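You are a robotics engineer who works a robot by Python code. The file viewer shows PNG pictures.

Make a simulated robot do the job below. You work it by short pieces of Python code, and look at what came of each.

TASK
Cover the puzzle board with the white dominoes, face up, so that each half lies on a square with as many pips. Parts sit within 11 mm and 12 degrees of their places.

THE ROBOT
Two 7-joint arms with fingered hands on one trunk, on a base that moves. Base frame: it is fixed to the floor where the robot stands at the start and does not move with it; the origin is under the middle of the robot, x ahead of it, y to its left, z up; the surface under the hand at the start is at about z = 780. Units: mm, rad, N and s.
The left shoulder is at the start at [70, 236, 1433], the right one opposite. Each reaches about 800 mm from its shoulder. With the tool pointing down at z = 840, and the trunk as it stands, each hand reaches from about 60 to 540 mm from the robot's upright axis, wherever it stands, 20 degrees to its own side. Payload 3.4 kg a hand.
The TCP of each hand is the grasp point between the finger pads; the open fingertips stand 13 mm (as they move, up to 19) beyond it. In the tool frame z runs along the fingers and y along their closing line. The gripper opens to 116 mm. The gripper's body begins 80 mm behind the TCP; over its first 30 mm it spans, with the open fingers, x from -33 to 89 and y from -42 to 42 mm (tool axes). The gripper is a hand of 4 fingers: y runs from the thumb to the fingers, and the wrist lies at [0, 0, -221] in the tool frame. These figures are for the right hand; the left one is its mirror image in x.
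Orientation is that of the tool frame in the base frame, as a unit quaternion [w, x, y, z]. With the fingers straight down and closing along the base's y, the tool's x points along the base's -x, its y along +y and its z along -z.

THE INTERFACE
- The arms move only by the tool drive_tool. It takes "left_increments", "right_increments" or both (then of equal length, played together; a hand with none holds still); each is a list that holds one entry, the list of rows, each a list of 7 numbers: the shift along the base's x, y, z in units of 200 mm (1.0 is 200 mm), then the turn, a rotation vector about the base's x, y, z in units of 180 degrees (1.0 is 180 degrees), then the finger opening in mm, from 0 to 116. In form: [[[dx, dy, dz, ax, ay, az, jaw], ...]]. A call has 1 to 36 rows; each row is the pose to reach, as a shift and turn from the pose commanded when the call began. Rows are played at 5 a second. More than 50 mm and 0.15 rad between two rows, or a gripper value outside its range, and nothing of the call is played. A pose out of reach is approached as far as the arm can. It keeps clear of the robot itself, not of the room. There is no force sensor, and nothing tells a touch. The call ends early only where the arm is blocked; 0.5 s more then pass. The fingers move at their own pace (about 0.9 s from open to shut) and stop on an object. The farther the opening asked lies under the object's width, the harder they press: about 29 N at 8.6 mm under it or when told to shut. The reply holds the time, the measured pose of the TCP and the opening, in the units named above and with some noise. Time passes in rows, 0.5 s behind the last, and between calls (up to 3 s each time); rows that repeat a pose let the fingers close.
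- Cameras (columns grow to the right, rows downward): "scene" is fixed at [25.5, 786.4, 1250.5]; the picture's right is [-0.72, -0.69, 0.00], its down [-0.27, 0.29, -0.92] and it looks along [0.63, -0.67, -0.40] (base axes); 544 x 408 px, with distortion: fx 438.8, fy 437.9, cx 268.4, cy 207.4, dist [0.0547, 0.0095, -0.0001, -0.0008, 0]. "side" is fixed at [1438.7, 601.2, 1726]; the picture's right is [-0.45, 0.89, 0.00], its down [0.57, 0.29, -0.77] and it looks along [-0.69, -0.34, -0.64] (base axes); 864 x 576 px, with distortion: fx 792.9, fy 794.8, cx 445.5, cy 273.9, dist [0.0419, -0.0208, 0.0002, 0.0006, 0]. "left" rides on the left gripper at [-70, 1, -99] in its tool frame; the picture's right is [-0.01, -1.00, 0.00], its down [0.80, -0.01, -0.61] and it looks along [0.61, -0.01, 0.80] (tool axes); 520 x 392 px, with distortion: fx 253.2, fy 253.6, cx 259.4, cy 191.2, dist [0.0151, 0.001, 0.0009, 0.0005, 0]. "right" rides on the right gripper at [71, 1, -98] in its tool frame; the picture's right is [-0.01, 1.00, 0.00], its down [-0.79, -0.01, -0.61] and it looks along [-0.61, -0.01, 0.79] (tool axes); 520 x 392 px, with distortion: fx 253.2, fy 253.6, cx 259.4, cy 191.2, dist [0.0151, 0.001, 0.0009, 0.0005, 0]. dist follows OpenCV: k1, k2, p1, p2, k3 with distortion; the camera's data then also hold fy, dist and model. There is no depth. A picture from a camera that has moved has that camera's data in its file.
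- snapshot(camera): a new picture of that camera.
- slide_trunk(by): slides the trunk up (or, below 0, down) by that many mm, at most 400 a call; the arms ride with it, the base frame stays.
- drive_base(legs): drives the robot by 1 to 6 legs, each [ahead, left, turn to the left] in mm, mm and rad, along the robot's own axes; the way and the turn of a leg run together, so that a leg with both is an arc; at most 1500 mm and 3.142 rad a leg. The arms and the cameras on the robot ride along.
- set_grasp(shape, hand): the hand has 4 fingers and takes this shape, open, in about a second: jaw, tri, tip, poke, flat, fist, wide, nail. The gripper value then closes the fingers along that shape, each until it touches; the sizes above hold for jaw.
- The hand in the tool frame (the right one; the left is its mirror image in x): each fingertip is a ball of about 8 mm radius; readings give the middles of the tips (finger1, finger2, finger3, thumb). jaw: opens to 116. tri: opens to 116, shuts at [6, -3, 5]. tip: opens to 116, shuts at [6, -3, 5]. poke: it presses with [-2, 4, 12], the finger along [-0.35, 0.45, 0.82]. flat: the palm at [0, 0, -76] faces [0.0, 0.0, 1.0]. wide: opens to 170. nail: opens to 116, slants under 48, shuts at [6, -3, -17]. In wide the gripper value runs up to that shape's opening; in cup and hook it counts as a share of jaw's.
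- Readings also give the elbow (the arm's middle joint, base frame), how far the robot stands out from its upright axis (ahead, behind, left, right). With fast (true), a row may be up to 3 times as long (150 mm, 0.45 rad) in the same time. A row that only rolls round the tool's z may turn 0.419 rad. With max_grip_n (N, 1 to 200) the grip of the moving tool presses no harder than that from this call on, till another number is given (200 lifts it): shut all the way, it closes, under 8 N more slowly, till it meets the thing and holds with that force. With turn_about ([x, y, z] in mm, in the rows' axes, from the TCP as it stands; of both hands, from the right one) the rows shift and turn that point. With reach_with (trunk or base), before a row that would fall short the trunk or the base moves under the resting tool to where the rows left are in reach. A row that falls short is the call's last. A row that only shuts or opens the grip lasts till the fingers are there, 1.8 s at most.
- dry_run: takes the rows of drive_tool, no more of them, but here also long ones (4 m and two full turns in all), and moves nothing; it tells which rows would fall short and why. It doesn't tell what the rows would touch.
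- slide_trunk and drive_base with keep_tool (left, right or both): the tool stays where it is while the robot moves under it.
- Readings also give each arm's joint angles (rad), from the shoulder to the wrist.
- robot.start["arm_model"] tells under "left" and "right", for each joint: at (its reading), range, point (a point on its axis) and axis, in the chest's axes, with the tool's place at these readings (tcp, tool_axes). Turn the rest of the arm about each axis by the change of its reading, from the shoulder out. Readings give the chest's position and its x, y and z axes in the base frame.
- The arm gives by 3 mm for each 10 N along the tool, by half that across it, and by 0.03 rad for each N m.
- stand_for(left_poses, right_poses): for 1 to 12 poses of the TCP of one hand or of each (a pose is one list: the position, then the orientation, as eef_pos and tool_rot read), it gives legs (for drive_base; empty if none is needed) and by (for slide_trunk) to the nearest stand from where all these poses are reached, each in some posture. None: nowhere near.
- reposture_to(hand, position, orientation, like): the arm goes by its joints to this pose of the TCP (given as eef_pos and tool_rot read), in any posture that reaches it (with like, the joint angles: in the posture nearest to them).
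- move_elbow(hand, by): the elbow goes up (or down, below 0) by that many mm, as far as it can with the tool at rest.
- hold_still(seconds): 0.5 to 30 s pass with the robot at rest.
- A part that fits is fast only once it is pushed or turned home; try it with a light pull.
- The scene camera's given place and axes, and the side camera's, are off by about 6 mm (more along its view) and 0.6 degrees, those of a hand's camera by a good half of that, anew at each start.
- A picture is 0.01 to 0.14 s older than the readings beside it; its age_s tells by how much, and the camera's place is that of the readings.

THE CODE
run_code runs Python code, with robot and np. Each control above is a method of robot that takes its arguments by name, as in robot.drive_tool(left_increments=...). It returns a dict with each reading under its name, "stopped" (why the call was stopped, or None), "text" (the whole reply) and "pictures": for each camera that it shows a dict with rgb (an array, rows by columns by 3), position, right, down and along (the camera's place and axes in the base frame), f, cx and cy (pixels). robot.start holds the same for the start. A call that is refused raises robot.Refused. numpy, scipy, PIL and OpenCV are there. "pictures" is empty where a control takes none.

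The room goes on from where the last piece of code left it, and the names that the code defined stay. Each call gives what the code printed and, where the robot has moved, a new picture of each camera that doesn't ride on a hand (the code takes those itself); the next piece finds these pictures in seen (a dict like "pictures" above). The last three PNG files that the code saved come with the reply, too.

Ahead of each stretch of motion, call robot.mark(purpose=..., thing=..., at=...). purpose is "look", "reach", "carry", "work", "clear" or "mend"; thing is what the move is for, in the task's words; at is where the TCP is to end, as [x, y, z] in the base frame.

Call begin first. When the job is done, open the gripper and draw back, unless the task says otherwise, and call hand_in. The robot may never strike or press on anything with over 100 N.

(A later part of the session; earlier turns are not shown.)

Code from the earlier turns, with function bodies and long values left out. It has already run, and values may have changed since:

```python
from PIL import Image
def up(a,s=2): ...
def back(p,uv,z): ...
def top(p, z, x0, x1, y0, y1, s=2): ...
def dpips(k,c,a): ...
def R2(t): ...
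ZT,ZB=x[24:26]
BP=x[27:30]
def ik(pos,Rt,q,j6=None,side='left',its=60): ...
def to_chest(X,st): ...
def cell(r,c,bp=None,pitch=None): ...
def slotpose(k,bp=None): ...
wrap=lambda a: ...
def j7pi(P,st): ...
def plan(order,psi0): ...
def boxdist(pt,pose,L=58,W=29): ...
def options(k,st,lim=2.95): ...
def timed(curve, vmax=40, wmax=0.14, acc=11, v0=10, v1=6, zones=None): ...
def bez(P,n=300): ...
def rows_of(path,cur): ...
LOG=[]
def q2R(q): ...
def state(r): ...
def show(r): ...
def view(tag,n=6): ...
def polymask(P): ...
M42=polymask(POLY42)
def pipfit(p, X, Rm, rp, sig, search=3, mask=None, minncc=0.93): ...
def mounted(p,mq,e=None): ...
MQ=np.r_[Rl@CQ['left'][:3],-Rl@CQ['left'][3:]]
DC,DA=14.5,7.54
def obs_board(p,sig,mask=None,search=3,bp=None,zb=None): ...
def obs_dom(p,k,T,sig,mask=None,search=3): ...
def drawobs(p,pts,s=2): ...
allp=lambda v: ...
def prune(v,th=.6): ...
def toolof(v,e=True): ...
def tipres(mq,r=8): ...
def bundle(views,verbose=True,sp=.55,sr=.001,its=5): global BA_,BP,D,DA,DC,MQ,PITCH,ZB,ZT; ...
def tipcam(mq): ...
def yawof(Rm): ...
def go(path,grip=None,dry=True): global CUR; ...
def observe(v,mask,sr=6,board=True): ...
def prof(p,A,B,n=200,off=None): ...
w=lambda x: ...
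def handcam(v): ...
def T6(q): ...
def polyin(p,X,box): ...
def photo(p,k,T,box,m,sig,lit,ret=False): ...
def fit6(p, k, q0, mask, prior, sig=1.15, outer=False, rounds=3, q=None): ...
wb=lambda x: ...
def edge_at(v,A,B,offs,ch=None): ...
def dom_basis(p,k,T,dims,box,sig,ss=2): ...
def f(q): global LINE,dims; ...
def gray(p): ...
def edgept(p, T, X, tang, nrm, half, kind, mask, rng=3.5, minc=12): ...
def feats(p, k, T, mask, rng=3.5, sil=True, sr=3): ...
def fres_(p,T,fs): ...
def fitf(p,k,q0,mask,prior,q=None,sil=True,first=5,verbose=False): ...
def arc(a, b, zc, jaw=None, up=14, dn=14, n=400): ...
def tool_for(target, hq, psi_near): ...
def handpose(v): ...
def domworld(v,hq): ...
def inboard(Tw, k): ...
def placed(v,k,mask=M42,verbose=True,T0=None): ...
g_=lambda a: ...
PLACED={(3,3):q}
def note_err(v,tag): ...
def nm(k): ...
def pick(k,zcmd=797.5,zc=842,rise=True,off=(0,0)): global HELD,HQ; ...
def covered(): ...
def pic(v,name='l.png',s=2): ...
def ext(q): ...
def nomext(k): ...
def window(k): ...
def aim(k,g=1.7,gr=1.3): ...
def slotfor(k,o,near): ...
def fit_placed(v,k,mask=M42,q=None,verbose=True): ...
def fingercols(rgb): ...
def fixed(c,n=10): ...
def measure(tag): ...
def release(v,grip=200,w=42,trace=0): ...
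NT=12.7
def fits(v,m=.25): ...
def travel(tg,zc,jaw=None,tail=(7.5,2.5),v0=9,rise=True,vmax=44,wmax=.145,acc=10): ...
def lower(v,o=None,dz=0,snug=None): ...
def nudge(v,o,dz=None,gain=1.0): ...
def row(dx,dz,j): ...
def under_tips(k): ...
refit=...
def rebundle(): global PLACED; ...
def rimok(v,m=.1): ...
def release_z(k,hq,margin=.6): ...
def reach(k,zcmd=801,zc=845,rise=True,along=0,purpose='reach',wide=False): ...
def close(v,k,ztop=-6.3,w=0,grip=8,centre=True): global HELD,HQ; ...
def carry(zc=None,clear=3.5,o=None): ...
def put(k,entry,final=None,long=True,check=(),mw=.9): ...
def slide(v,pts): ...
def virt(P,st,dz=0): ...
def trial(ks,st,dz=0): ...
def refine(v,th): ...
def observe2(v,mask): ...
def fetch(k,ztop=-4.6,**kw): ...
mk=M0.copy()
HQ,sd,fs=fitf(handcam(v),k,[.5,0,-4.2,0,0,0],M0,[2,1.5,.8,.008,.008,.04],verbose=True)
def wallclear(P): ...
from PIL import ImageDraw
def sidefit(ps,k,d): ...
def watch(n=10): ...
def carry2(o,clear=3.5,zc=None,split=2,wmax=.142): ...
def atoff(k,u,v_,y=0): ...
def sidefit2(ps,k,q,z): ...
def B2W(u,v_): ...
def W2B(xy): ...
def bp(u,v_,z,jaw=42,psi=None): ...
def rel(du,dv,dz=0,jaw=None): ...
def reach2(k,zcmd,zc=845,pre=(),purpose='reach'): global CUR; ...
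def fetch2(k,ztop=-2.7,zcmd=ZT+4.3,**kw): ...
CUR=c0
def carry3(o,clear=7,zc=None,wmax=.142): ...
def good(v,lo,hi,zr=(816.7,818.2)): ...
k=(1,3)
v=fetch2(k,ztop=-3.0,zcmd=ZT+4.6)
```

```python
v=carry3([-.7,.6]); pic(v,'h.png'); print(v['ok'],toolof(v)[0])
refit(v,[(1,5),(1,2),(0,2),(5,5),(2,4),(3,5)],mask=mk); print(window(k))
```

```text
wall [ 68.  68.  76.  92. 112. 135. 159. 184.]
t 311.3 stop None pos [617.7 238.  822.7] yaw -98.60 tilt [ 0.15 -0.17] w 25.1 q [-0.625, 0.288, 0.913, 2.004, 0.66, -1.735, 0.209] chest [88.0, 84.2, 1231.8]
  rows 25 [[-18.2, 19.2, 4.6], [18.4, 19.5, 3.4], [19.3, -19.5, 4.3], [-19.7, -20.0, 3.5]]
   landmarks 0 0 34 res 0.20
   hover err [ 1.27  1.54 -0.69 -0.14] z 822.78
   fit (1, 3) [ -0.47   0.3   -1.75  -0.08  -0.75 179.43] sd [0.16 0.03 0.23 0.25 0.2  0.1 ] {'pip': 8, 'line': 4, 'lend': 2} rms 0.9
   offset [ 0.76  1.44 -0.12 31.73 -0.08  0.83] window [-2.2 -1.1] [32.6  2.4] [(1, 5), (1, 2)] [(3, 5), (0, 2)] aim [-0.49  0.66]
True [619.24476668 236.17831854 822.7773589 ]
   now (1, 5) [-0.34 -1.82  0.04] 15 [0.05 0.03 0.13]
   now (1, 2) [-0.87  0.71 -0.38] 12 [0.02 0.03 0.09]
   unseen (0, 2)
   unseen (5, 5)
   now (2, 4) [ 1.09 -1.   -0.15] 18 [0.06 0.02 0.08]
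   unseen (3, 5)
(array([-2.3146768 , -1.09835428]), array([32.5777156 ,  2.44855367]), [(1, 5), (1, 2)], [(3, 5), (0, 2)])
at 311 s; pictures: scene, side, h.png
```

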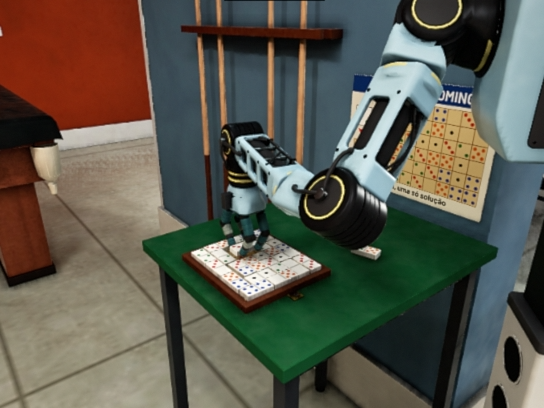

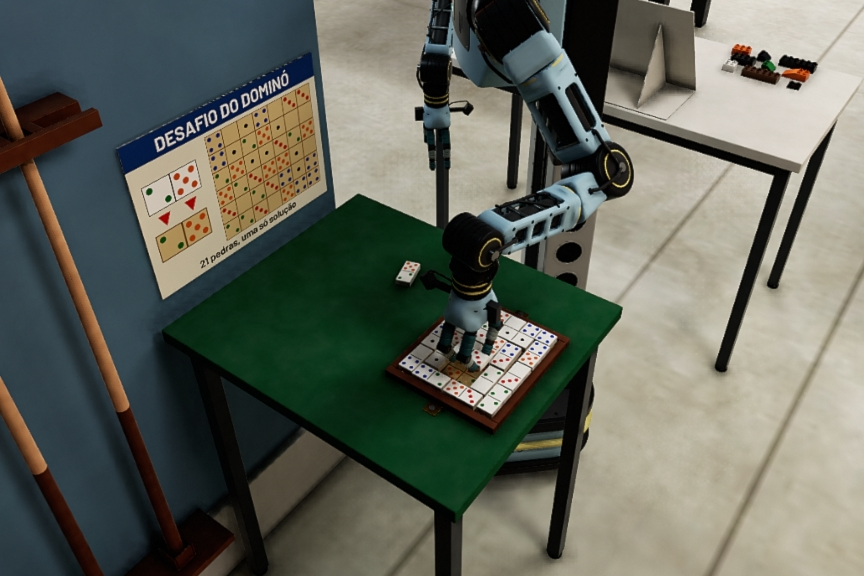

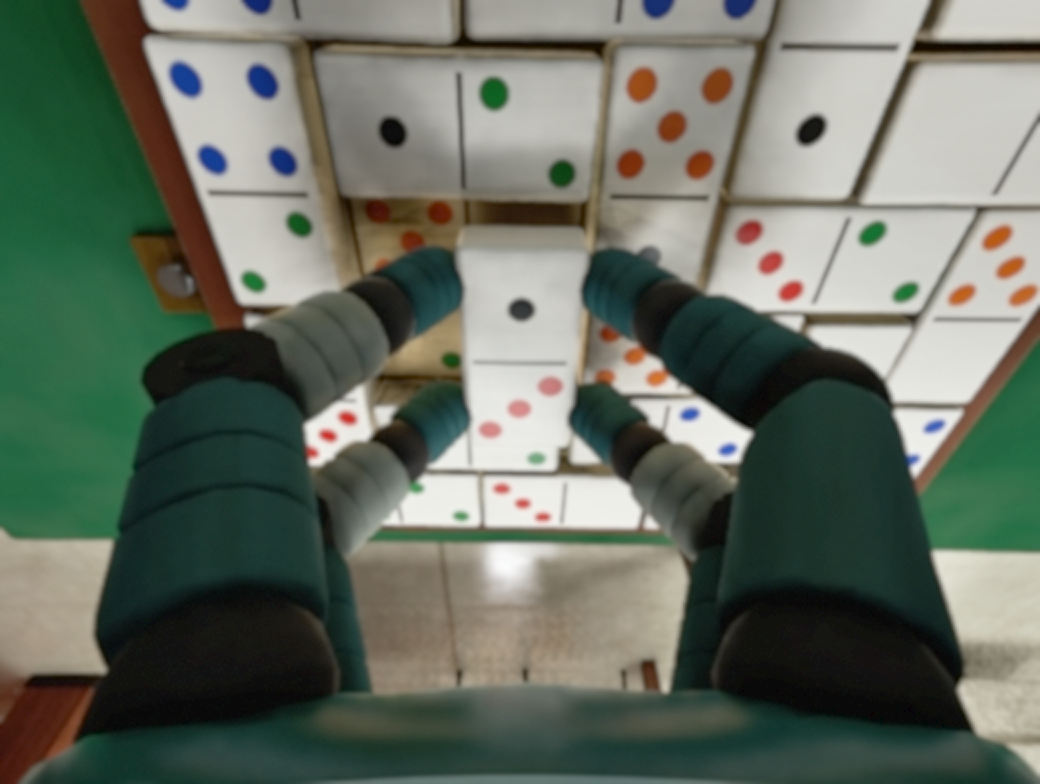

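```python
v=slide(v,[(-.35,.45,819.8),(-.35,.45,817.3)]); pic(v,'d.png'); print(v['ok'],toolof(v)[0],LOG[-1]['left_fingertips'])
if good(v,(-.6,.25),(.5,1.1),zr=(816.6,818)):
    v=release(v); pic(v,'r.png')
```

```text
t 312.1 stop None pos [617.  235.3 816.6] yaw -98.60 tilt [ 0.06 -0.25] w 25.1 q [-0.627, 0.278, 0.901, 2.0, 0.649, -1.719, 0.211] chest [88.0, 84.1, 1231.8]
   landmarks 0 0 30 res 0.18
   down err [ 0.03  0.66 -0.67 -0.28] z 817.32
   fit (1, 3) [ -0.47   0.3   -1.75  -0.08  -0.74 179.44] sd [0.16 0.03 0.23 0.25 0.2  0.1 ] {'pip': 8, 'line': 4, 'lend': 2} rms 0.9
   offset [-1.44 -0.62 -0.13 26.27 -0.1   0.84] window [-2.3 -1.1] [32.6  2.4] [(1, 5), (1, 2)] [(3, 5), (0, 2)] aim [-0.61  0.68]
True [616.74399613 234.48495805 817.31889292] [[-18.2, 19.2, 4.6], [18.4, 19.5, 3.4], [19.3, -19.5, 4.3], [-19.7, -20.0, 3.5]]
at 312 s; pictures: scene, side, d.png
```

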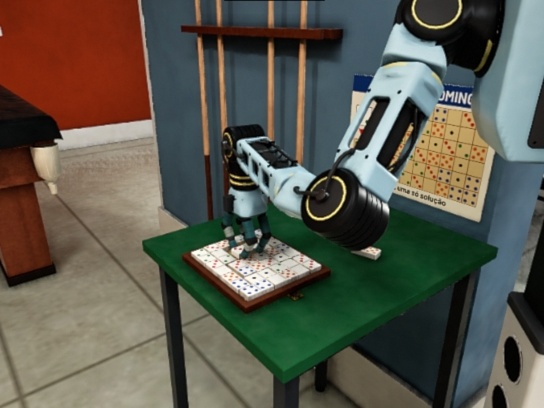

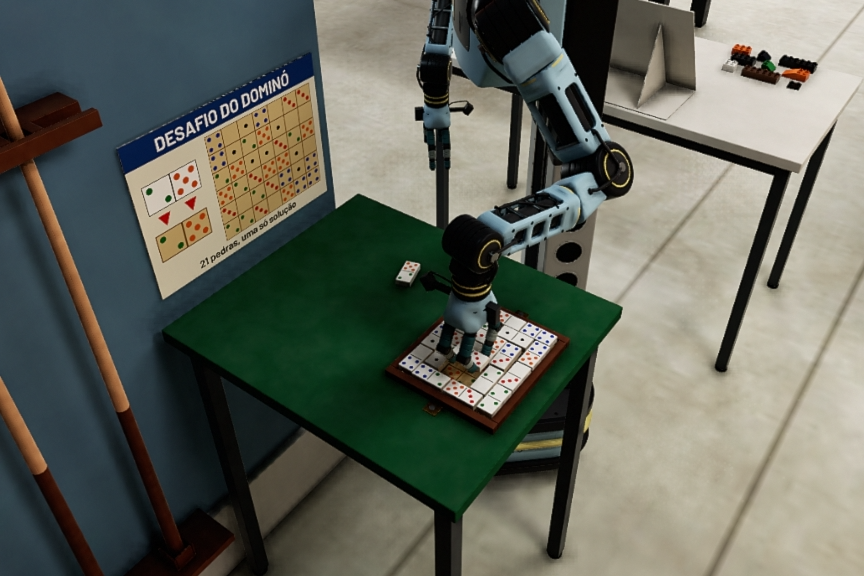

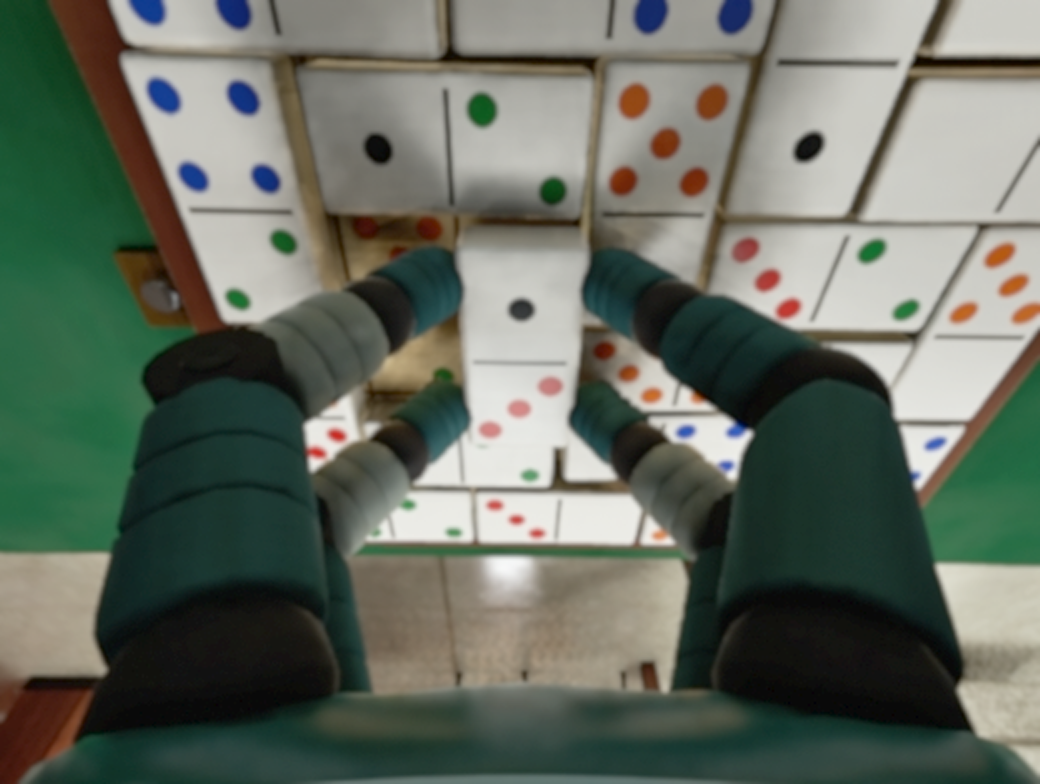

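```python
v=nudge(v,[-.2,.65],dz=0); print(v['ok'],toolof(v)[0],LOG[-1]['left_fingertips'])
if good(v,(-.7,.25),(.6,1.1),zr=(816.6,818.1)):
    v=release(v); pic(v,'r.png')
```

```text
t 312.6 stop None pos [617.1 234.8 816.6] yaw -98.11 tilt [ 0.08 -0.09] w 25.1 q [-0.625, 0.279, 0.902, 1.995, 0.649, -1.719, 0.213] chest [88.0, 84.1, 1231.8]
   landmarks 0 0 29 res 0.18
   nudge err [-0.84  0.4  -1.04 -0.17] z 816.94
   fit (1, 3) [ -0.46   0.3   -1.74  -0.08  -0.75 179.43] sd [0.16 0.03 0.23 0.25 0.21 0.1 ] {'pip': 8, 'line': 4, 'lend': 2} rms 0.8
   offset [-1.02  0.25  0.1  25.91 -0.09  0.83] window [-2.3 -1.1] [32.6  2.4] [(1, 5), (1, 2)] [(3, 5), (0, 2)] aim [-0.61  0.68]
True [617.30137743 235.28587518 816.94212967] [[-18.2, 19.2, 4.6], [18.4, 19.5, 3.4], [19.3, -19.5, 4.3], [-19.7, -20.0, 3.5]]
at 313 s; pictures: scene, side
```

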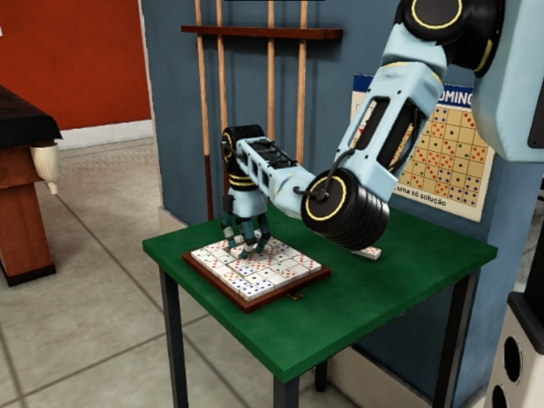

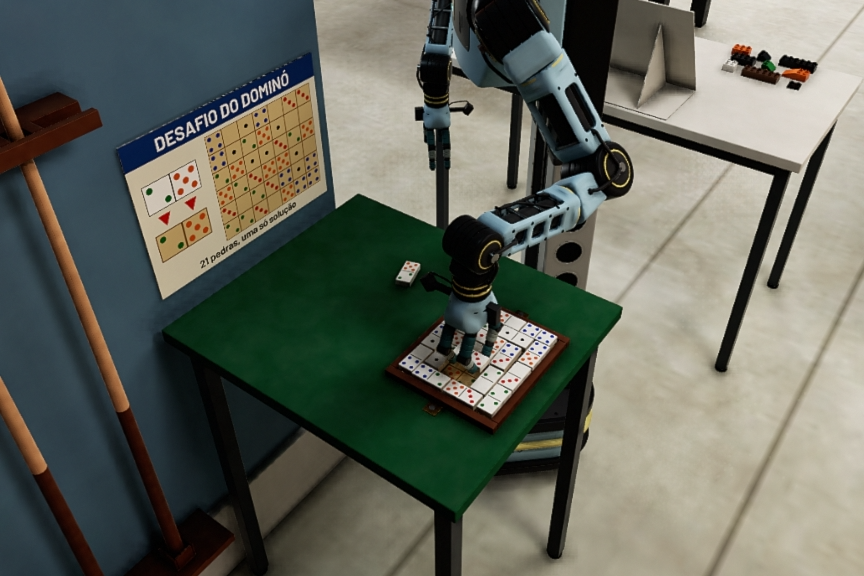

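```python
v=nudge(v,[-.35,.65],dz=.1); print(v['ok'],toolof(v)[0],LOG[-1]['left_fingertips'])
if good(v,(-.8,.2),(.7,1.15),zr=(816.6,818.1)):
    v=release(v); pic(v,'r.png'); refit(v,[(1,5),(1,2),(0,2),(5,5),(2,4),(3,5)]); print(window((2,5)))
```

```text
t 313.2 stop None pos [618.6 236.7 817.3] yaw -98.03 tilt [ 0.08 -0.09] w 25.1 q [-0.621, 0.283, 0.904, 1.991, 0.649, -1.723, 0.215] chest [88.0, 84.2, 1231.8]
   landmarks 0 0 32 res 0.18
   nudge err [-0.26  0.47 -0.34  0.23] z 817.75
   fit (1, 3) [ -0.45   0.25  -1.74  -0.05  -0.72 179.37] sd [0.16 0.03 0.23 0.25 0.2  0.1 ] {'pip': 8, 'line': 4, 'lend': 2} rms 0.8
   offset [ 0.17  0.81  0.35 26.72 -0.12  0.76] window [-2.3 -1.1] [32.6  2.4] [(1, 5), (1, 2)] [(3, 5), (0, 2)] aim [-0.61  0.68]
True [618.60514566 235.64733724 817.75004823] [[-18.2, 19.2, 4.6], [18.4, 19.5, 3.4], [19.3, -19.5, 4.3], [-19.7, -20.0, 3.5]]
t 314.2 stop None pos [618.7 236.5 817.5] yaw -98.03 tilt [ 0.15 -0.17] w 41.6 q [-0.62, 0.283, 0.904, 1.993, 0.649, -1.723, 0.215] chest [87.9, 84.1, 1231.8]
   [[-18.3, 29.3, 4.6], [18.7, 27.3, 3.6], [18.3, -28.6, 4.8], [-18.8, -28.9, 5.5]]
   landmarks 1 0 30 res 0.15
   rel err [ 0.09  0.11 -0.25  0.21] z 817.83
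   fit (1, 3) [620.5  236.23 801.83  -0.11  -0.09  85.55] sd [0.07 0.4  0.66 0.51 0.45 0.12] {'pip': 8, 'line': 4, 'lend': 2, 'ntop': 3} rms 1.4
   LAID (1, 3) [ 1.69  1.3   4.54 12.53 -0.11  0.09] moved [1.53 0.48 4.19]
   flat [ 1.68  1.21  4.55 12.67 -0.    0.01]
   now (1, 5) [-0.36 -1.8   0.08] 16 [0.04 0.03 0.13]
   now (1, 2) [-0.86  0.72 -0.39] 12 [0.03 0.04 0.1 ]
   now (0, 2) [ 1.53  0.57 -0.59] 10 [0.04 0.13 0.24]
   unseen (5, 5)
   now (2, 4) [ 1.03 -0.97 -0.04] 15 [0.06 0.02 0.14]
   unseen (3, 5)
(array([ 1.94015277, -1.08649084]), array([2.5777156 , 2.27887272]), [(1, 3), (1, 2)], [(3, 5), (0, 2)])
at 314 s; pictures: scene, side, r.png
```

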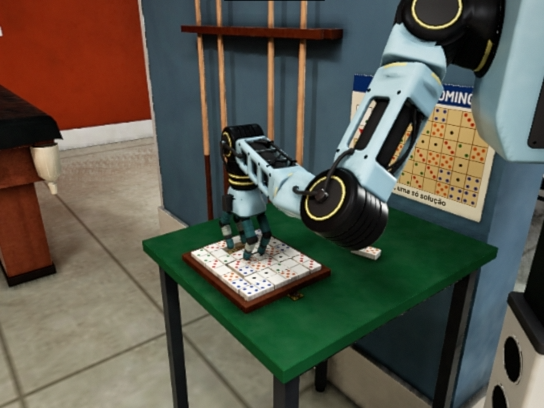

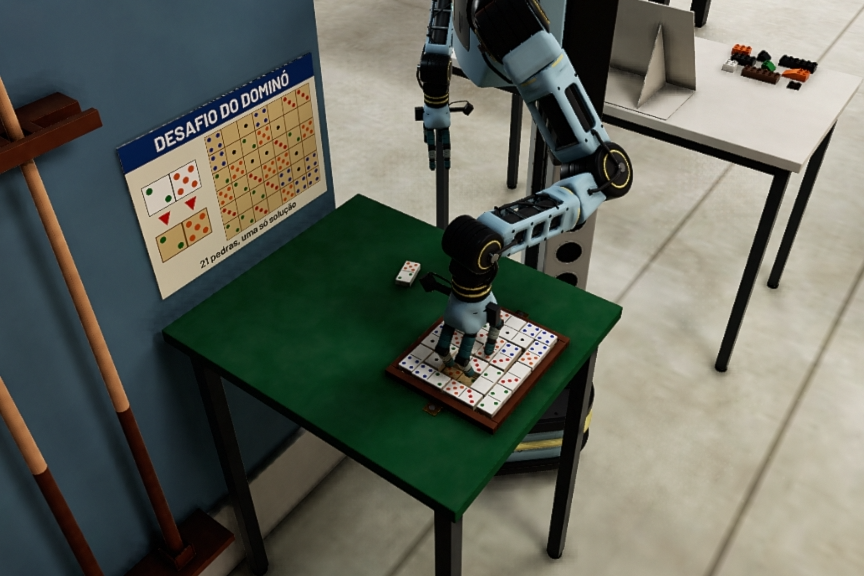

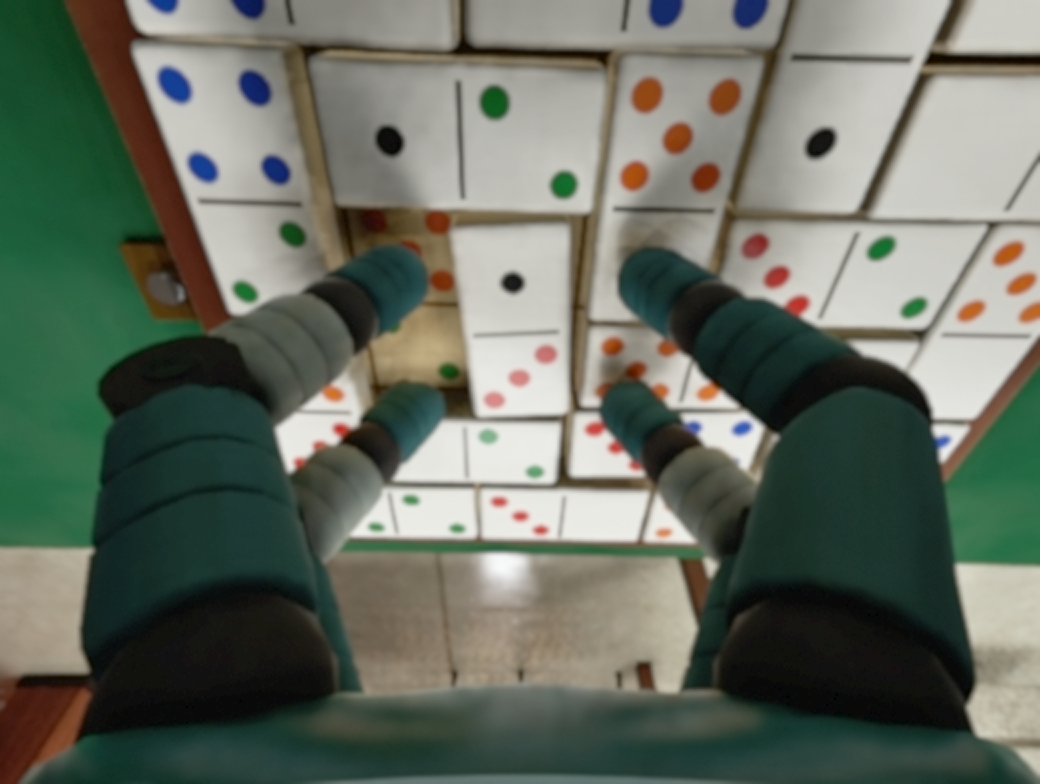

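```python
psi=BP[2]-np.pi/2; print(np.degrees(CUR[3]),np.degrees(psi))
Q=lambda u,z,j=54: bp(u,.4,z,j,psi)
P=[Q(35,822,44),Q(52,825,50),Q(74,825.5),Q(90,823.5),Q(94.5,819),Q(94.5,813.5),Q(94,810.5),Q(91.5,810.3),Q(88.8,810.3),Q(86.8,810.3),Q(85.5,810.3)]
robot.mark(purpose='mend',thing='the 1-3 domino',at=np.r_[B2W(85.5,.4),810].round().tolist())
r=go(P); print(r['left_fingertips'])
q13=PLACED.pop((1,3))
v=view('push13',8); M54=M42&np.roll(M42,14,1)&np.roll(M42,-14,1); observe2(v,M54); note_err(v,'push'); a,Rm=toolof(v); print(W2B(a),a[2]); pic(v,'l.png')
PLACED[(1,3)]=atoff((1,3),-1,1,0); refit(v,[(1,3),(1,2),(0,2),(2,4),(3,5)],mask=M54)
ps=fixed('side'); gray(ps); print([ (j,sidefit2(ps,j,PLACED[j],ZB+NT)) for j in [(1,3),(1,5),(5,5),(3,4),(0,2)]]); print(window((2,5)))
Image.fromarray(up(g_(ps['rgb'][290:440,400:590]),6)).save('s.png')
```

```text
-98.24271106873586 -99.00155078138006
t 316.7 stop None pos [675.7 227.1 808.4] yaw -99.08 tilt [ 0.15 -0.17] w 53.7 q [-0.485, 0.443, 0.85, 1.759, 0.651, -1.696, 0.187] chest [88.2, 84.1, 1231.8]
[[-19.3, 34.7, 5.0], [18.8, 35.1, 3.7], [19.0, -33.5, 5.1], [-19.2, -34.1, 5.0]]
   landmarks 1 0 28 res 0.17
   push err [ 1.93  0.5  -1.03  0.03] z 809.27
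[87.65443105  0.43466837] 809.2706910190606
   unseen (1, 3)
   now (1, 2) [-0.94  0.77 -0.38] 12 [0.04 0.04 0.08]
   unseen (0, 2)
   now (2, 4) [ 0.92 -0.88 -0.03] 18 [0.02 0.03 0.07]
   now (3, 5) [ 0.93 -0.4  -0.03] 19 [0.03 0.09 0.09]
[((1, 3), None), ((1, 5), None), ((5, 5), (array([-1.28, -3.45,  0.79]), 8, 0.07)), ((3, 4), (array([-0.35, -4.42,  2.02]), 7, 0.04)), ((0, 2), (array([ 1.14,  0.2 , -1.16]), 2, 0.04))]
(array([-2.99880355, -1.03434686]), array([2.90465856, 2.27887272]), [(1, 3), (1, 2)], [(2, 4), (0, 2)])
at 317 s; pictures: scene, side, l.png, s.png
```

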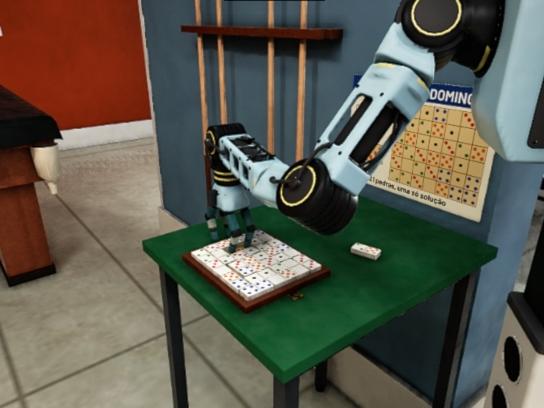

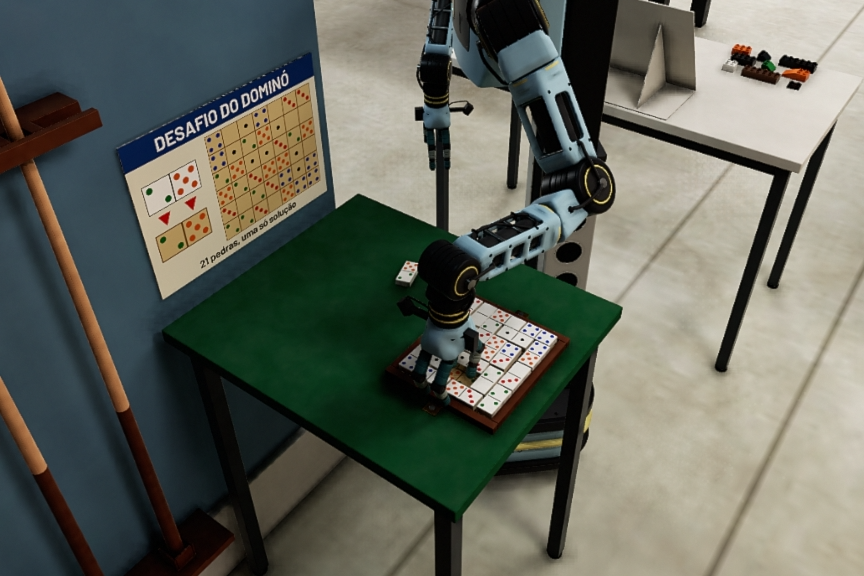

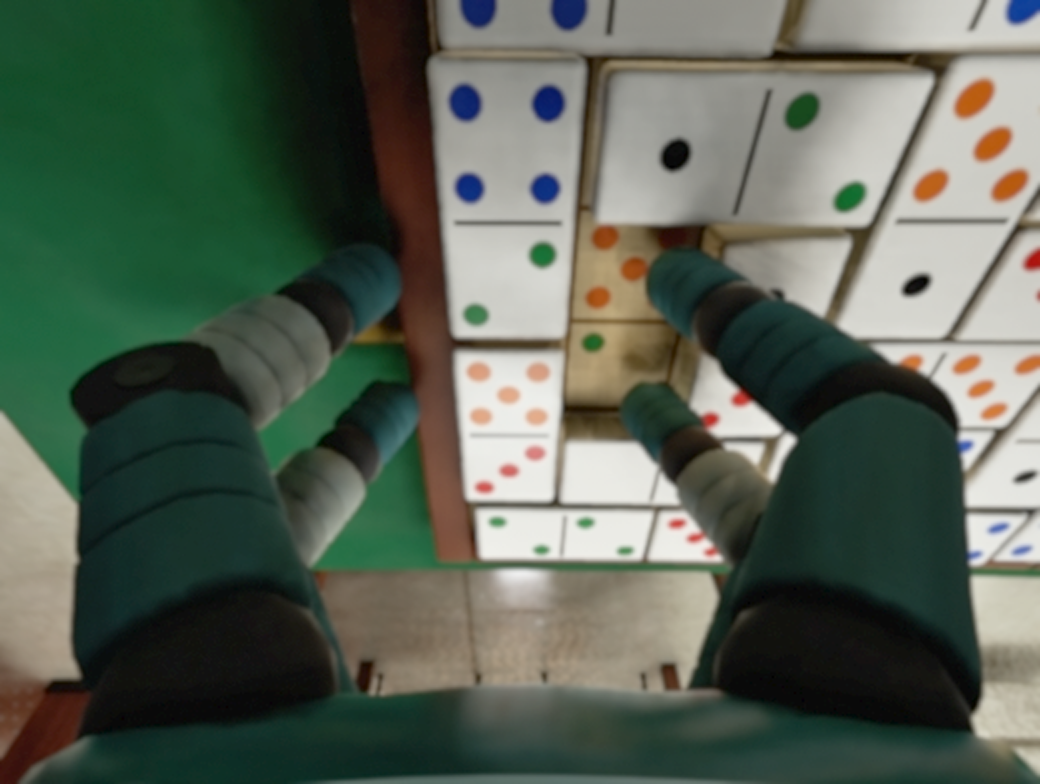

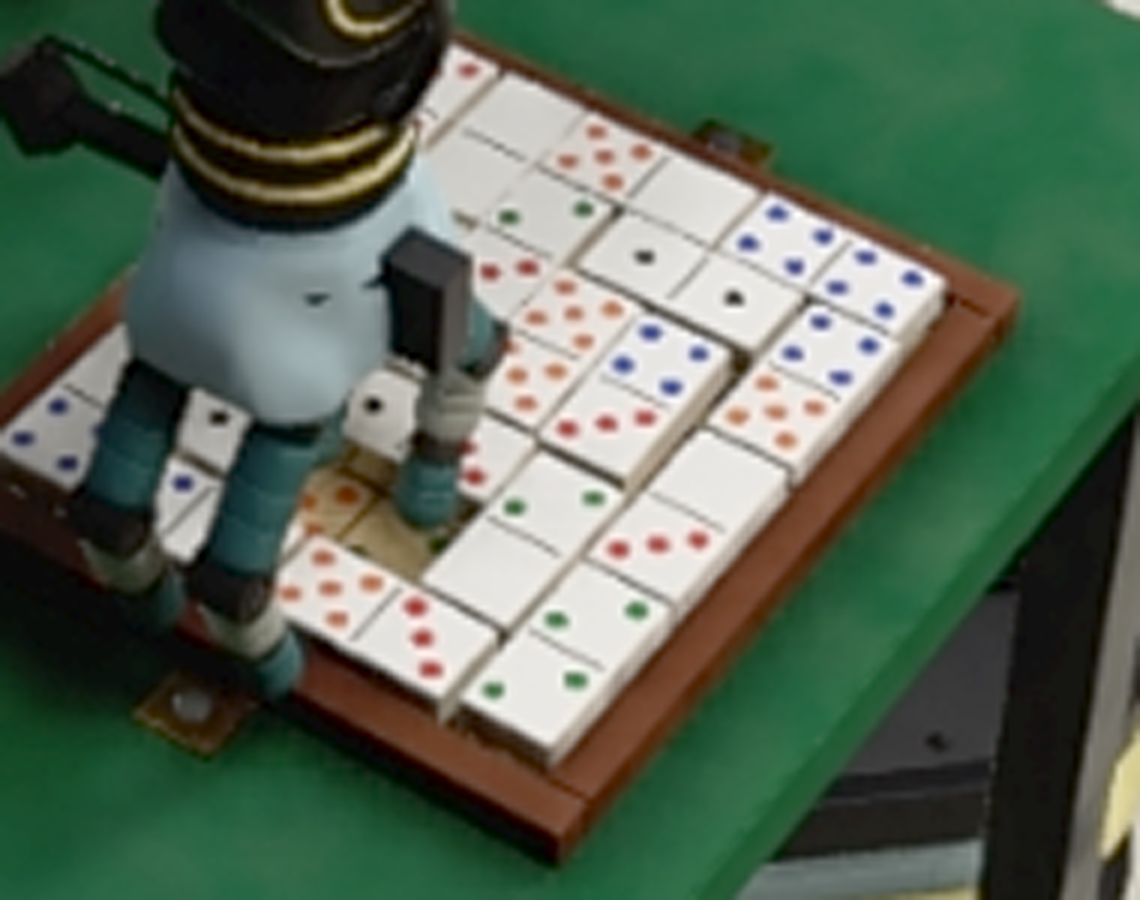

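```python
p=mounted(v,MQ,v['e'])
im=Image.fromarray(up(g_(top(p,ZB+NT,590,690,180,290,8)),1)); dr=ImageDraw.Draw(im)
def drawdom(dr,q,col,x1=690,y1=290,s=8):
    c=np.array([[29,14],[29,-14],[-29,-14],[-29,14],[29,14]])@R2(q[5]).T+q[:2]; dr.line([((y1-y)*s,(x1-x)*s) for x,y in c],fill=col)
for j in [(1,2),(0,2),(1,5),(2,4),(3,5),(5,5)]: drawdom(dr,PLACED[j],(0,0,255))
q=atoff((1,3),.8,1.2,1.5); drawdom(dr,q,(255,0,0))
for X in dpips((1,3),DC,DA):
    x,y=R2(q[5])@X+q[:2]; dr.ellipse([(290-y)*8-20,(690-x)*8-20,(290-y)*8+20,(690-x)*8+20],outline=(255,0,0))
im.save('t.png')
print(obs_dom(ps,(1,3),T6(q),1.15,np.ones(ps['rgb'].shape[:2],bool),3))
for i,c in obs_dom(ps,(1,3),T6(q),1.15,np.ones(ps['rgb'].shape[:2],bool),3): print(i,W2B(back(ps,c,ZB+NT).ravel()),W2B(R2(q[5])@dpips((1,3),DC,DA)[i]+q[:2]))
for i,c in obs_dom(p,(1,3),T6(q),1.15,np.ones((392,520),bool),3): print(i,W2B(back(p,c,ZB+NT).ravel()),W2B(R2(q[5])@dpips((1,3),DC,DA)[i]+q[:2]))
```

```text
[(0, array([461.58568473, 357.1335302 ]))]
0 [ 30.48260468 -13.75640701] [ 31.18006099 -13.268253  ]
at 317 s; pictures: t.png
```

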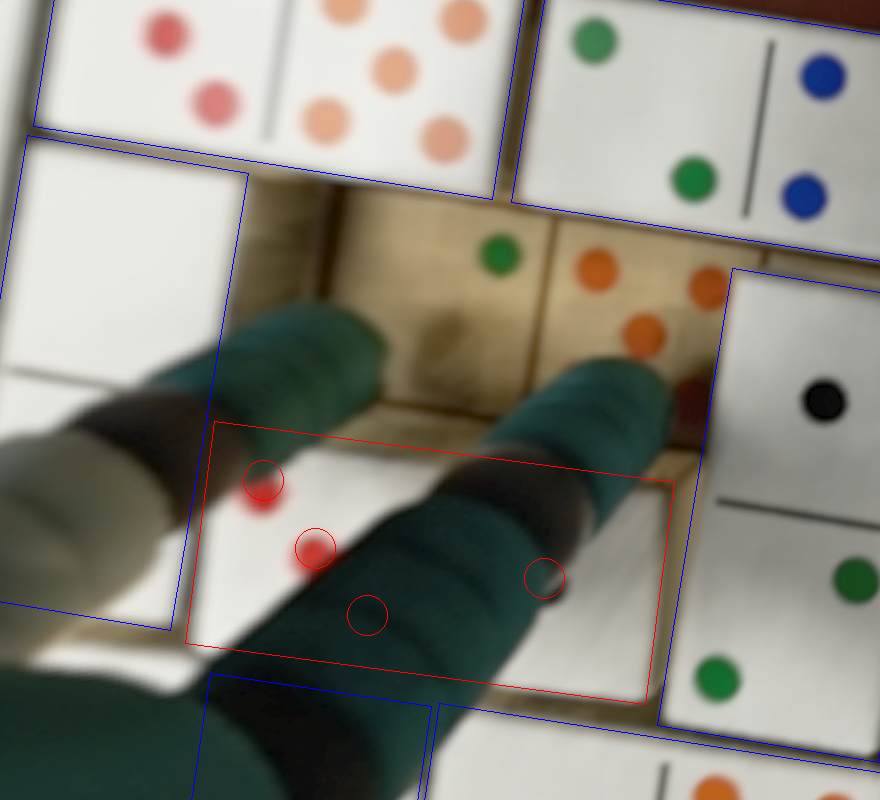

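```python
r=go([rel(-1.3,0),rel(-2.2,0)],dry=False); print(r['left_fingertips'])
q=PLACED.pop((1,3))
v=view('push13',8); observe2(v,M54); note_err(v,'push'); a,Rm=toolof(v); print(W2B(a),a[2])
p=mounted(v,MQ,v['e']); PLACED[(1,3)]=q=atoff((1,3),-1.2,1.2,1.)
im=Image.fromarray(g_(top(p,ZB+NT,590,690,180,290,8))); dr=ImageDraw.Draw(im)
for j in [(1,2),(0,2),(1,5),(2,4),(3,5),(5,5)]: drawdom(dr,PLACED[j],(0,0,255))
drawdom(dr,q,(255,0,0))
for X in dpips((1,3),DC,DA):
    x,y=R2(q[5])@X+q[:2]; dr.ellipse([(290-y)*8-20,(690-x)*8-20,(290-y)*8+20,(690-x)*8+20],outline=(255,0,0))
im.save('t.png')
```

```text
t 317.3 stop None pos [672.  228.1 808.3] yaw -99.08 tilt [ 0.07 -0.09] w 53.7 q [-0.49, 0.436, 0.852, 1.772, 0.649, -1.698, 0.188] chest [88.2, 84.1, 1231.8]
[[-19.3, 34.7, 5.0], [18.8, 35.1, 3.7], [19.0, -33.5, 5.1], [-19.2, -34.1, 5.0]]
   landmarks 1 0 27 res 0.11
   push err [ 1.32  0.2  -1.15  0.02] z 809.15
[84.89716153  0.04904773] 809.1457573904129
at 317 s; pictures: scene, side, t.png
```

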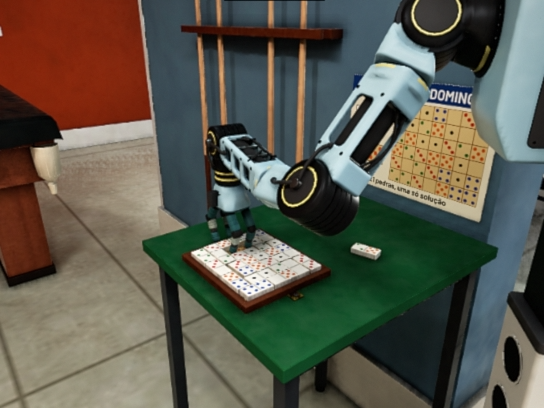

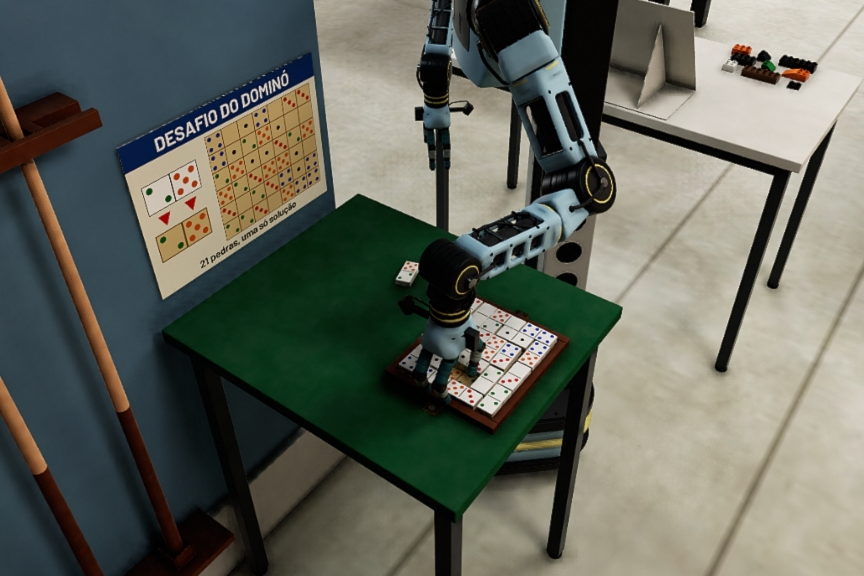

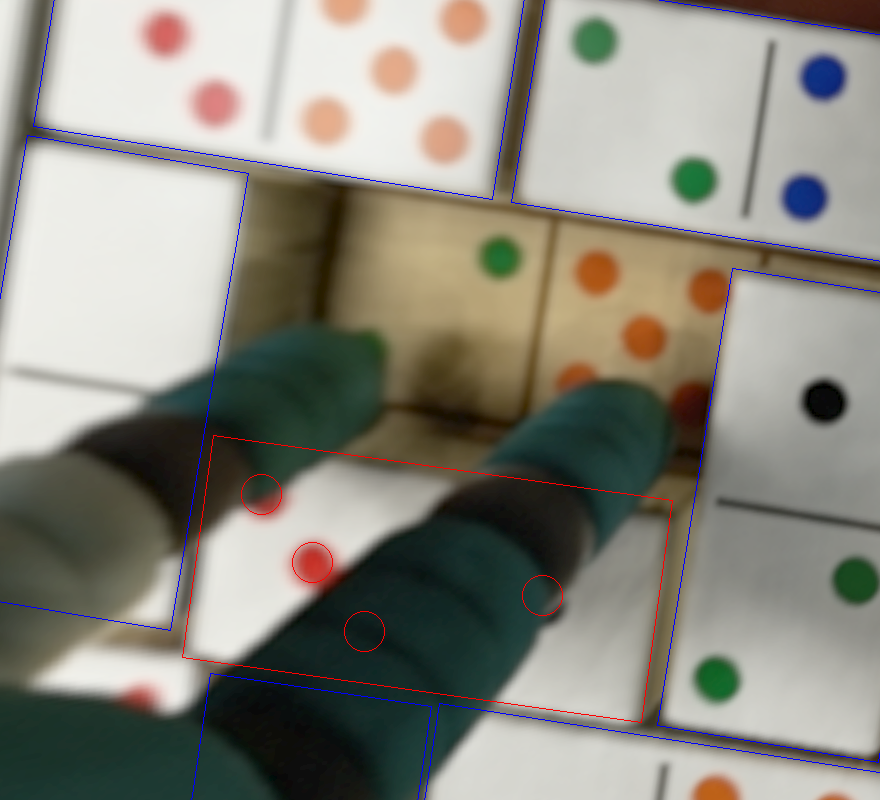

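```python
PLACED[(1,3)]=atoff((1,3),-1.7,1.0,.3)
k=(2,5); v=fetch2(k,ztop=-3.3,zcmd=ZT+5,pre=[rel(1.5,0,4)]); pic(v,'g.png'); print(HQ)
```

```text
[[85.1, -0.4, 814.3], [85.1, -0.4, 824.6], [80.2, -6.4, 838.5], [66.8, -22.8, 843.0], [49.3, -44.2, 844.8]] wall 218.0
t 321.1 stop None pos [453.2  31.5 797.3] yaw -171.51 tilt [ 0.01 -0.11] w 42.6 q [-0.599, 0.517, -0.017, 2.328, 0.412, -1.648, -0.087] chest [87.3, 84.2, 1234.4]
  rows 17
   landmarks 0 0 6 res 0.24
   at err [0.26 0.3  0.86 0.16] z 798.13
   fit (2, 5) [ 0.69 -0.53 -5.38 -0.   -0.32 -0.17] sd [0.13 0.02 0.2  0.15 0.22 0.08] {'pip': 14, 'line': 4, 'lend': 2, 'ntop': 3, 'far': 3, 'side': 10} rms 0.8
t 322.6 stop None pos [453.2  31.3 796.2] yaw -171.51 tilt [ 0.01 -0.11] w 25.1 q [-0.599, 0.517, -0.021, 2.323, 0.408, -1.641, -0.087] chest [87.4, 84.2, 1234.4]
   [[-18.9, 20.0, 3.9], [19.2, 18.8, 4.2], [18.9, -19.8, 3.4], [-19.4, -18.7, 3.8]]
   landmarks 0 0 7 res 0.28
   grip err [0.15 0.94 0.18 0.08] z 795.37
   fit (2, 5) [ 0.43  0.3  -2.31 -0.17 -0.57  1.42] sd [0.17 0.02 0.26 0.26 0.24 0.09] {'pip': 12, 'line': 4, 'lend': 2, 'ntop': 3, 'far': 3, 'side': 5} rms 0.8
[ 0.43324239  0.30229697 -2.30898387 -0.00300176 -0.01001001  0.02476441]
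at 323 s; pictures: scene, side, g.png
```

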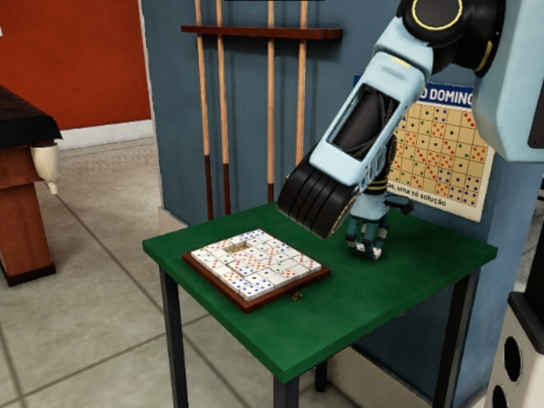

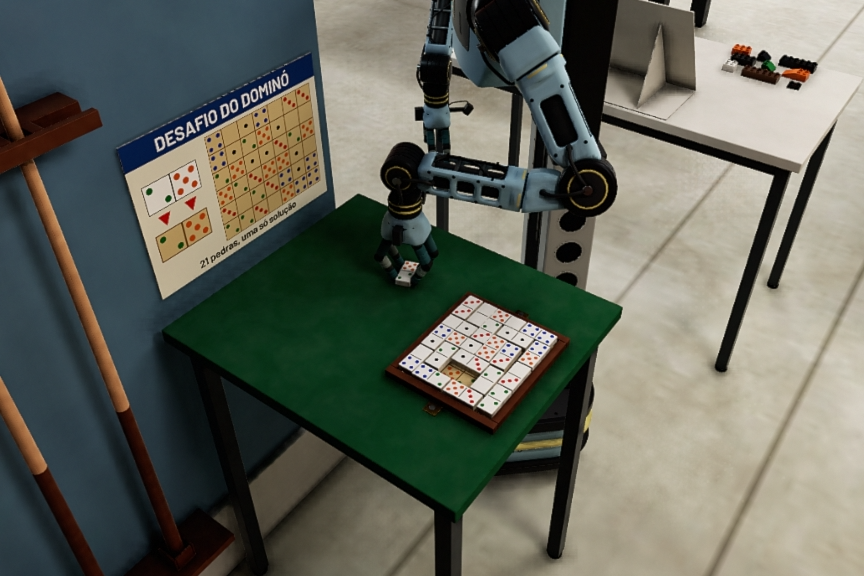

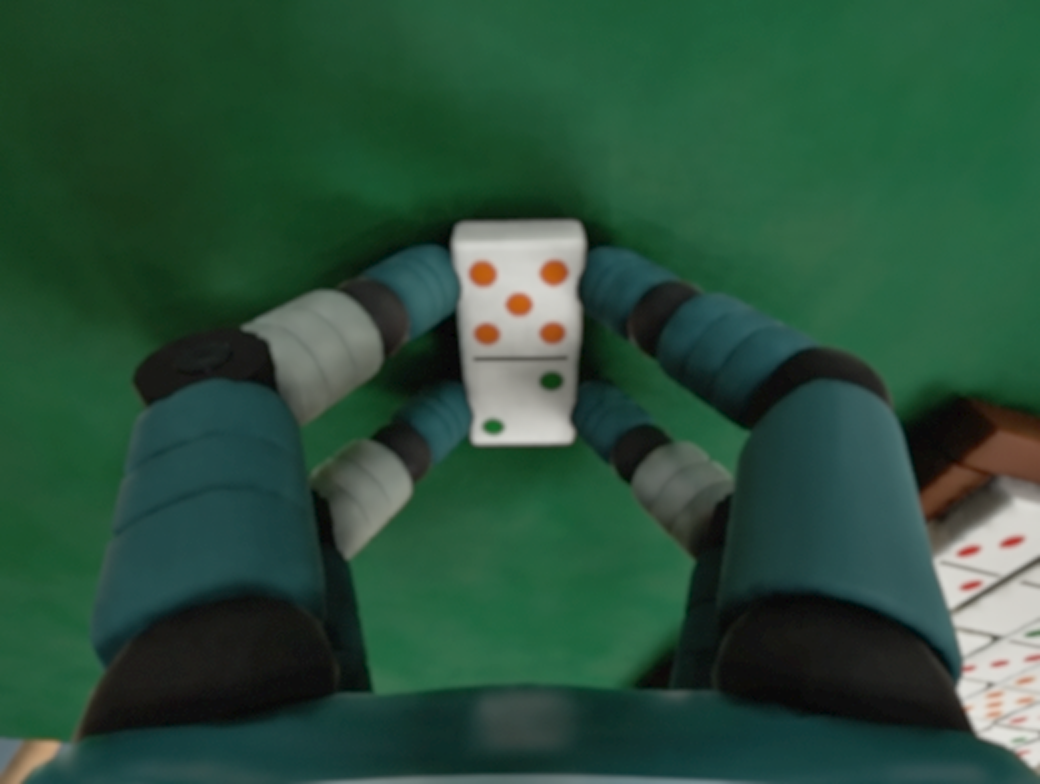

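```python
ps=fixed('side'); gray(ps); print([(j,sidefit2(ps,j,PLACED[j],ZB+NT)) for j in [(1,3),(1,2),(0,2),(2,4),(3,5),(1,5)]])
v=carry3([-.5,.4]); pic(v,'h.png'); print(v['ok'],toolof(v)[0])
refit(v,[(1,3),(1,2),(0,2),(2,4),(3,5)],mask=mk); print(window(k))
```

```text
[((1, 3), (array([-2.38,  0.68, -1.05]), 4, 0.05)), ((1, 2), (array([-1.26,  0.29, -0.57]), 3, 0.03)), ((0, 2), (array([ 1.14,  0.25, -1.06]), 2, 0.04)), ((2, 4), (array([ 0.8 , -1.25, -0.02]), 6, 0.06)), ((3, 5), (array([ 0.78, -0.59,  0.06]), 8, 0.04)), ((1, 5), (array([-0.68, -2.2 ,  0.05]), 5, 0.04))]
wall [218. 218. 222. 232. 247. 265. 285. 307.]
t 326.2 stop None pos [649.1 230.4 824.7] yaw -100.30 tilt [-0.18 -0.15] w 25.1 q [-0.564, 0.387, 0.888, 1.894, 0.679, -1.738, 0.19] chest [86.2, 84.4, 1235.2]
  rows 16 [[-18.9, 20.0, 3.9], [19.2, 18.8, 4.2], [18.9, -19.8, 3.4], [-19.4, -18.7, 3.8]]
   landmarks 0 0 36 res 0.15
   hover err [ 0.67 -0.2   0.17  0.1 ] z 824.17
   fit (2, 5) [ 0.42  0.41 -2.35 -0.29 -0.52  1.44] sd [0.13 0.02 0.19 0.26 0.19 0.09] {'pip': 12, 'line': 4, 'lend': 2} rms 1.3
   offset [ 0.55 -0.5   0.13 32.52  0.53  0.58] window [-3.5 -1. ] [2.9 2.3] [(1, 3), (1, 2)] [(2, 4), (0, 2)] aim [-0.32  0.62]
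True [648.48113305 230.46732657 824.17325383]
   now (1, 3) [-1.82  1.33 -0.24] 5 [0.41 0.2  1.61]
   now (1, 2) [-1.    0.82 -0.29] 12 [0.02 0.03 0.09]
   unseen (0, 2)
   now (2, 4) [ 0.86 -0.86  0.02] 14 [0.06 0.03 0.16]
   now (3, 5) [ 0.98 -0.41 -0.44] 5 [0.11 0.09 0.45]
(array([-3.69055314, -1.03065871]), array([2.75671321, 2.27887272]), [(1, 3), (1, 2)], [(3, 5), (0, 2)])
at 326 s; pictures: scene, side, h.png
```

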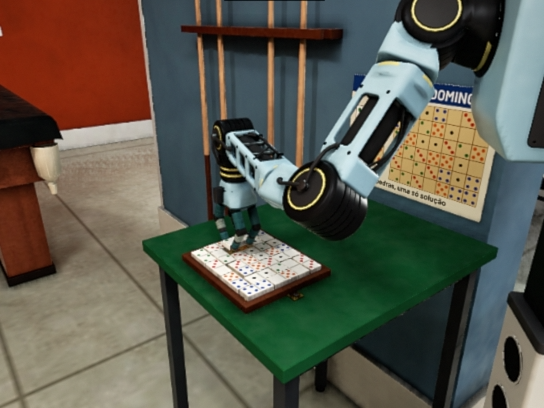

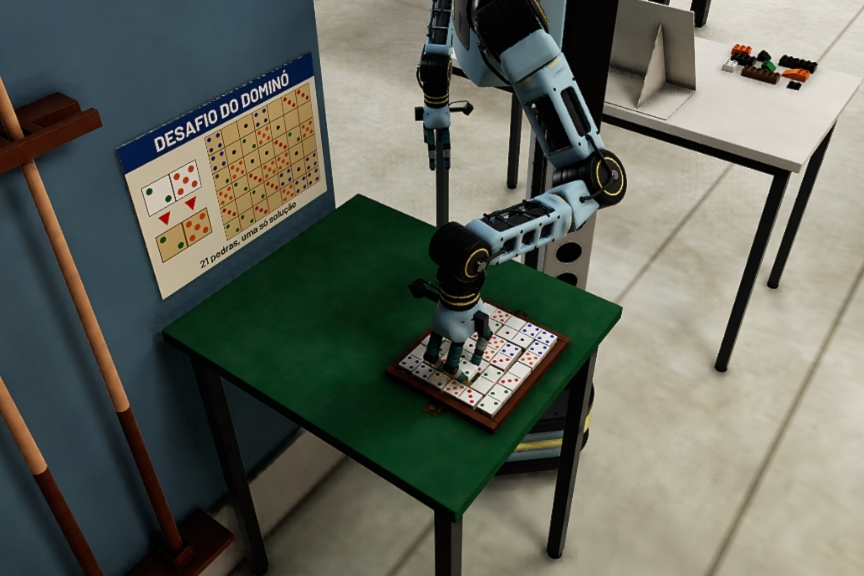

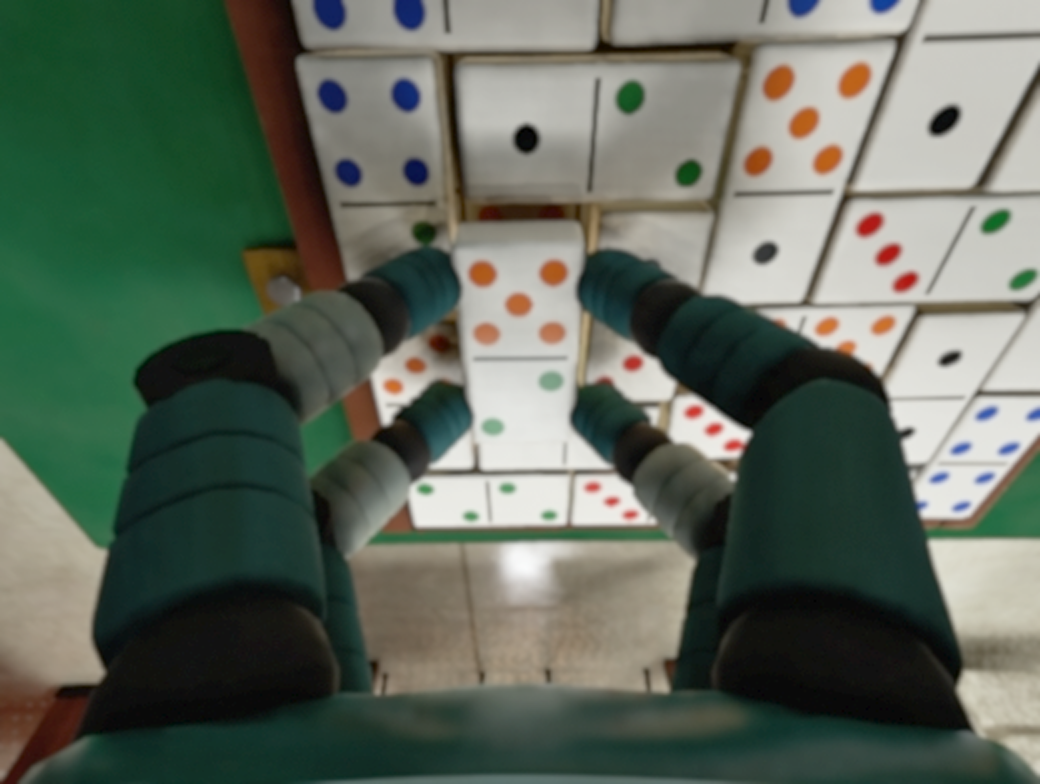

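```python
v=slide(v,[(-.1,.5,820.2),(-.1,.5,817.5)]); pic(v,'d.png'); print(v['ok'],toolof(v)[0],LOG[-1]['left_fingertips'])
if good(v,(-1.6,.1),(.9,.95),zr=(816.6,817.9)):
    v=release(v); pic(v,'r.png')
```

```text
t 327.0 stop None pos [647.4 231.6 817.1] yaw -100.30 tilt [-0.09 -0.07] w 25.1 q [-0.567, 0.38, 0.881, 1.883, 0.672, -1.719, 0.183] chest [86.2, 84.3, 1235.2]
   landmarks 0 0 36 res 0.14
   down err [ 0.2  -0.15  0.57  0.18] z 817.91
   fit (2, 5) [ 0.4   0.41 -2.37 -0.29 -0.55  1.44] sd [0.12 0.02 0.19 0.26 0.19 0.09] {'pip': 12, 'line': 4, 'lend': 2, 'ntop': 1} rms 1.5
   offset [-0.56  0.49  0.07 26.24  0.45  0.58] window [-3.7 -1. ] [2.8 2.3] [(1, 3), (1, 2)] [(3, 5), (0, 2)] aim [-0.47  0.62]
True [647.52376272 231.5981556  817.90774249] [[-18.9, 20.0, 3.9], [19.2, 18.8, 4.2], [18.9, -19.8, 3.4], [-19.4, -18.7, 3.8]]
at 327 s; pictures: scene, side, d.png
```

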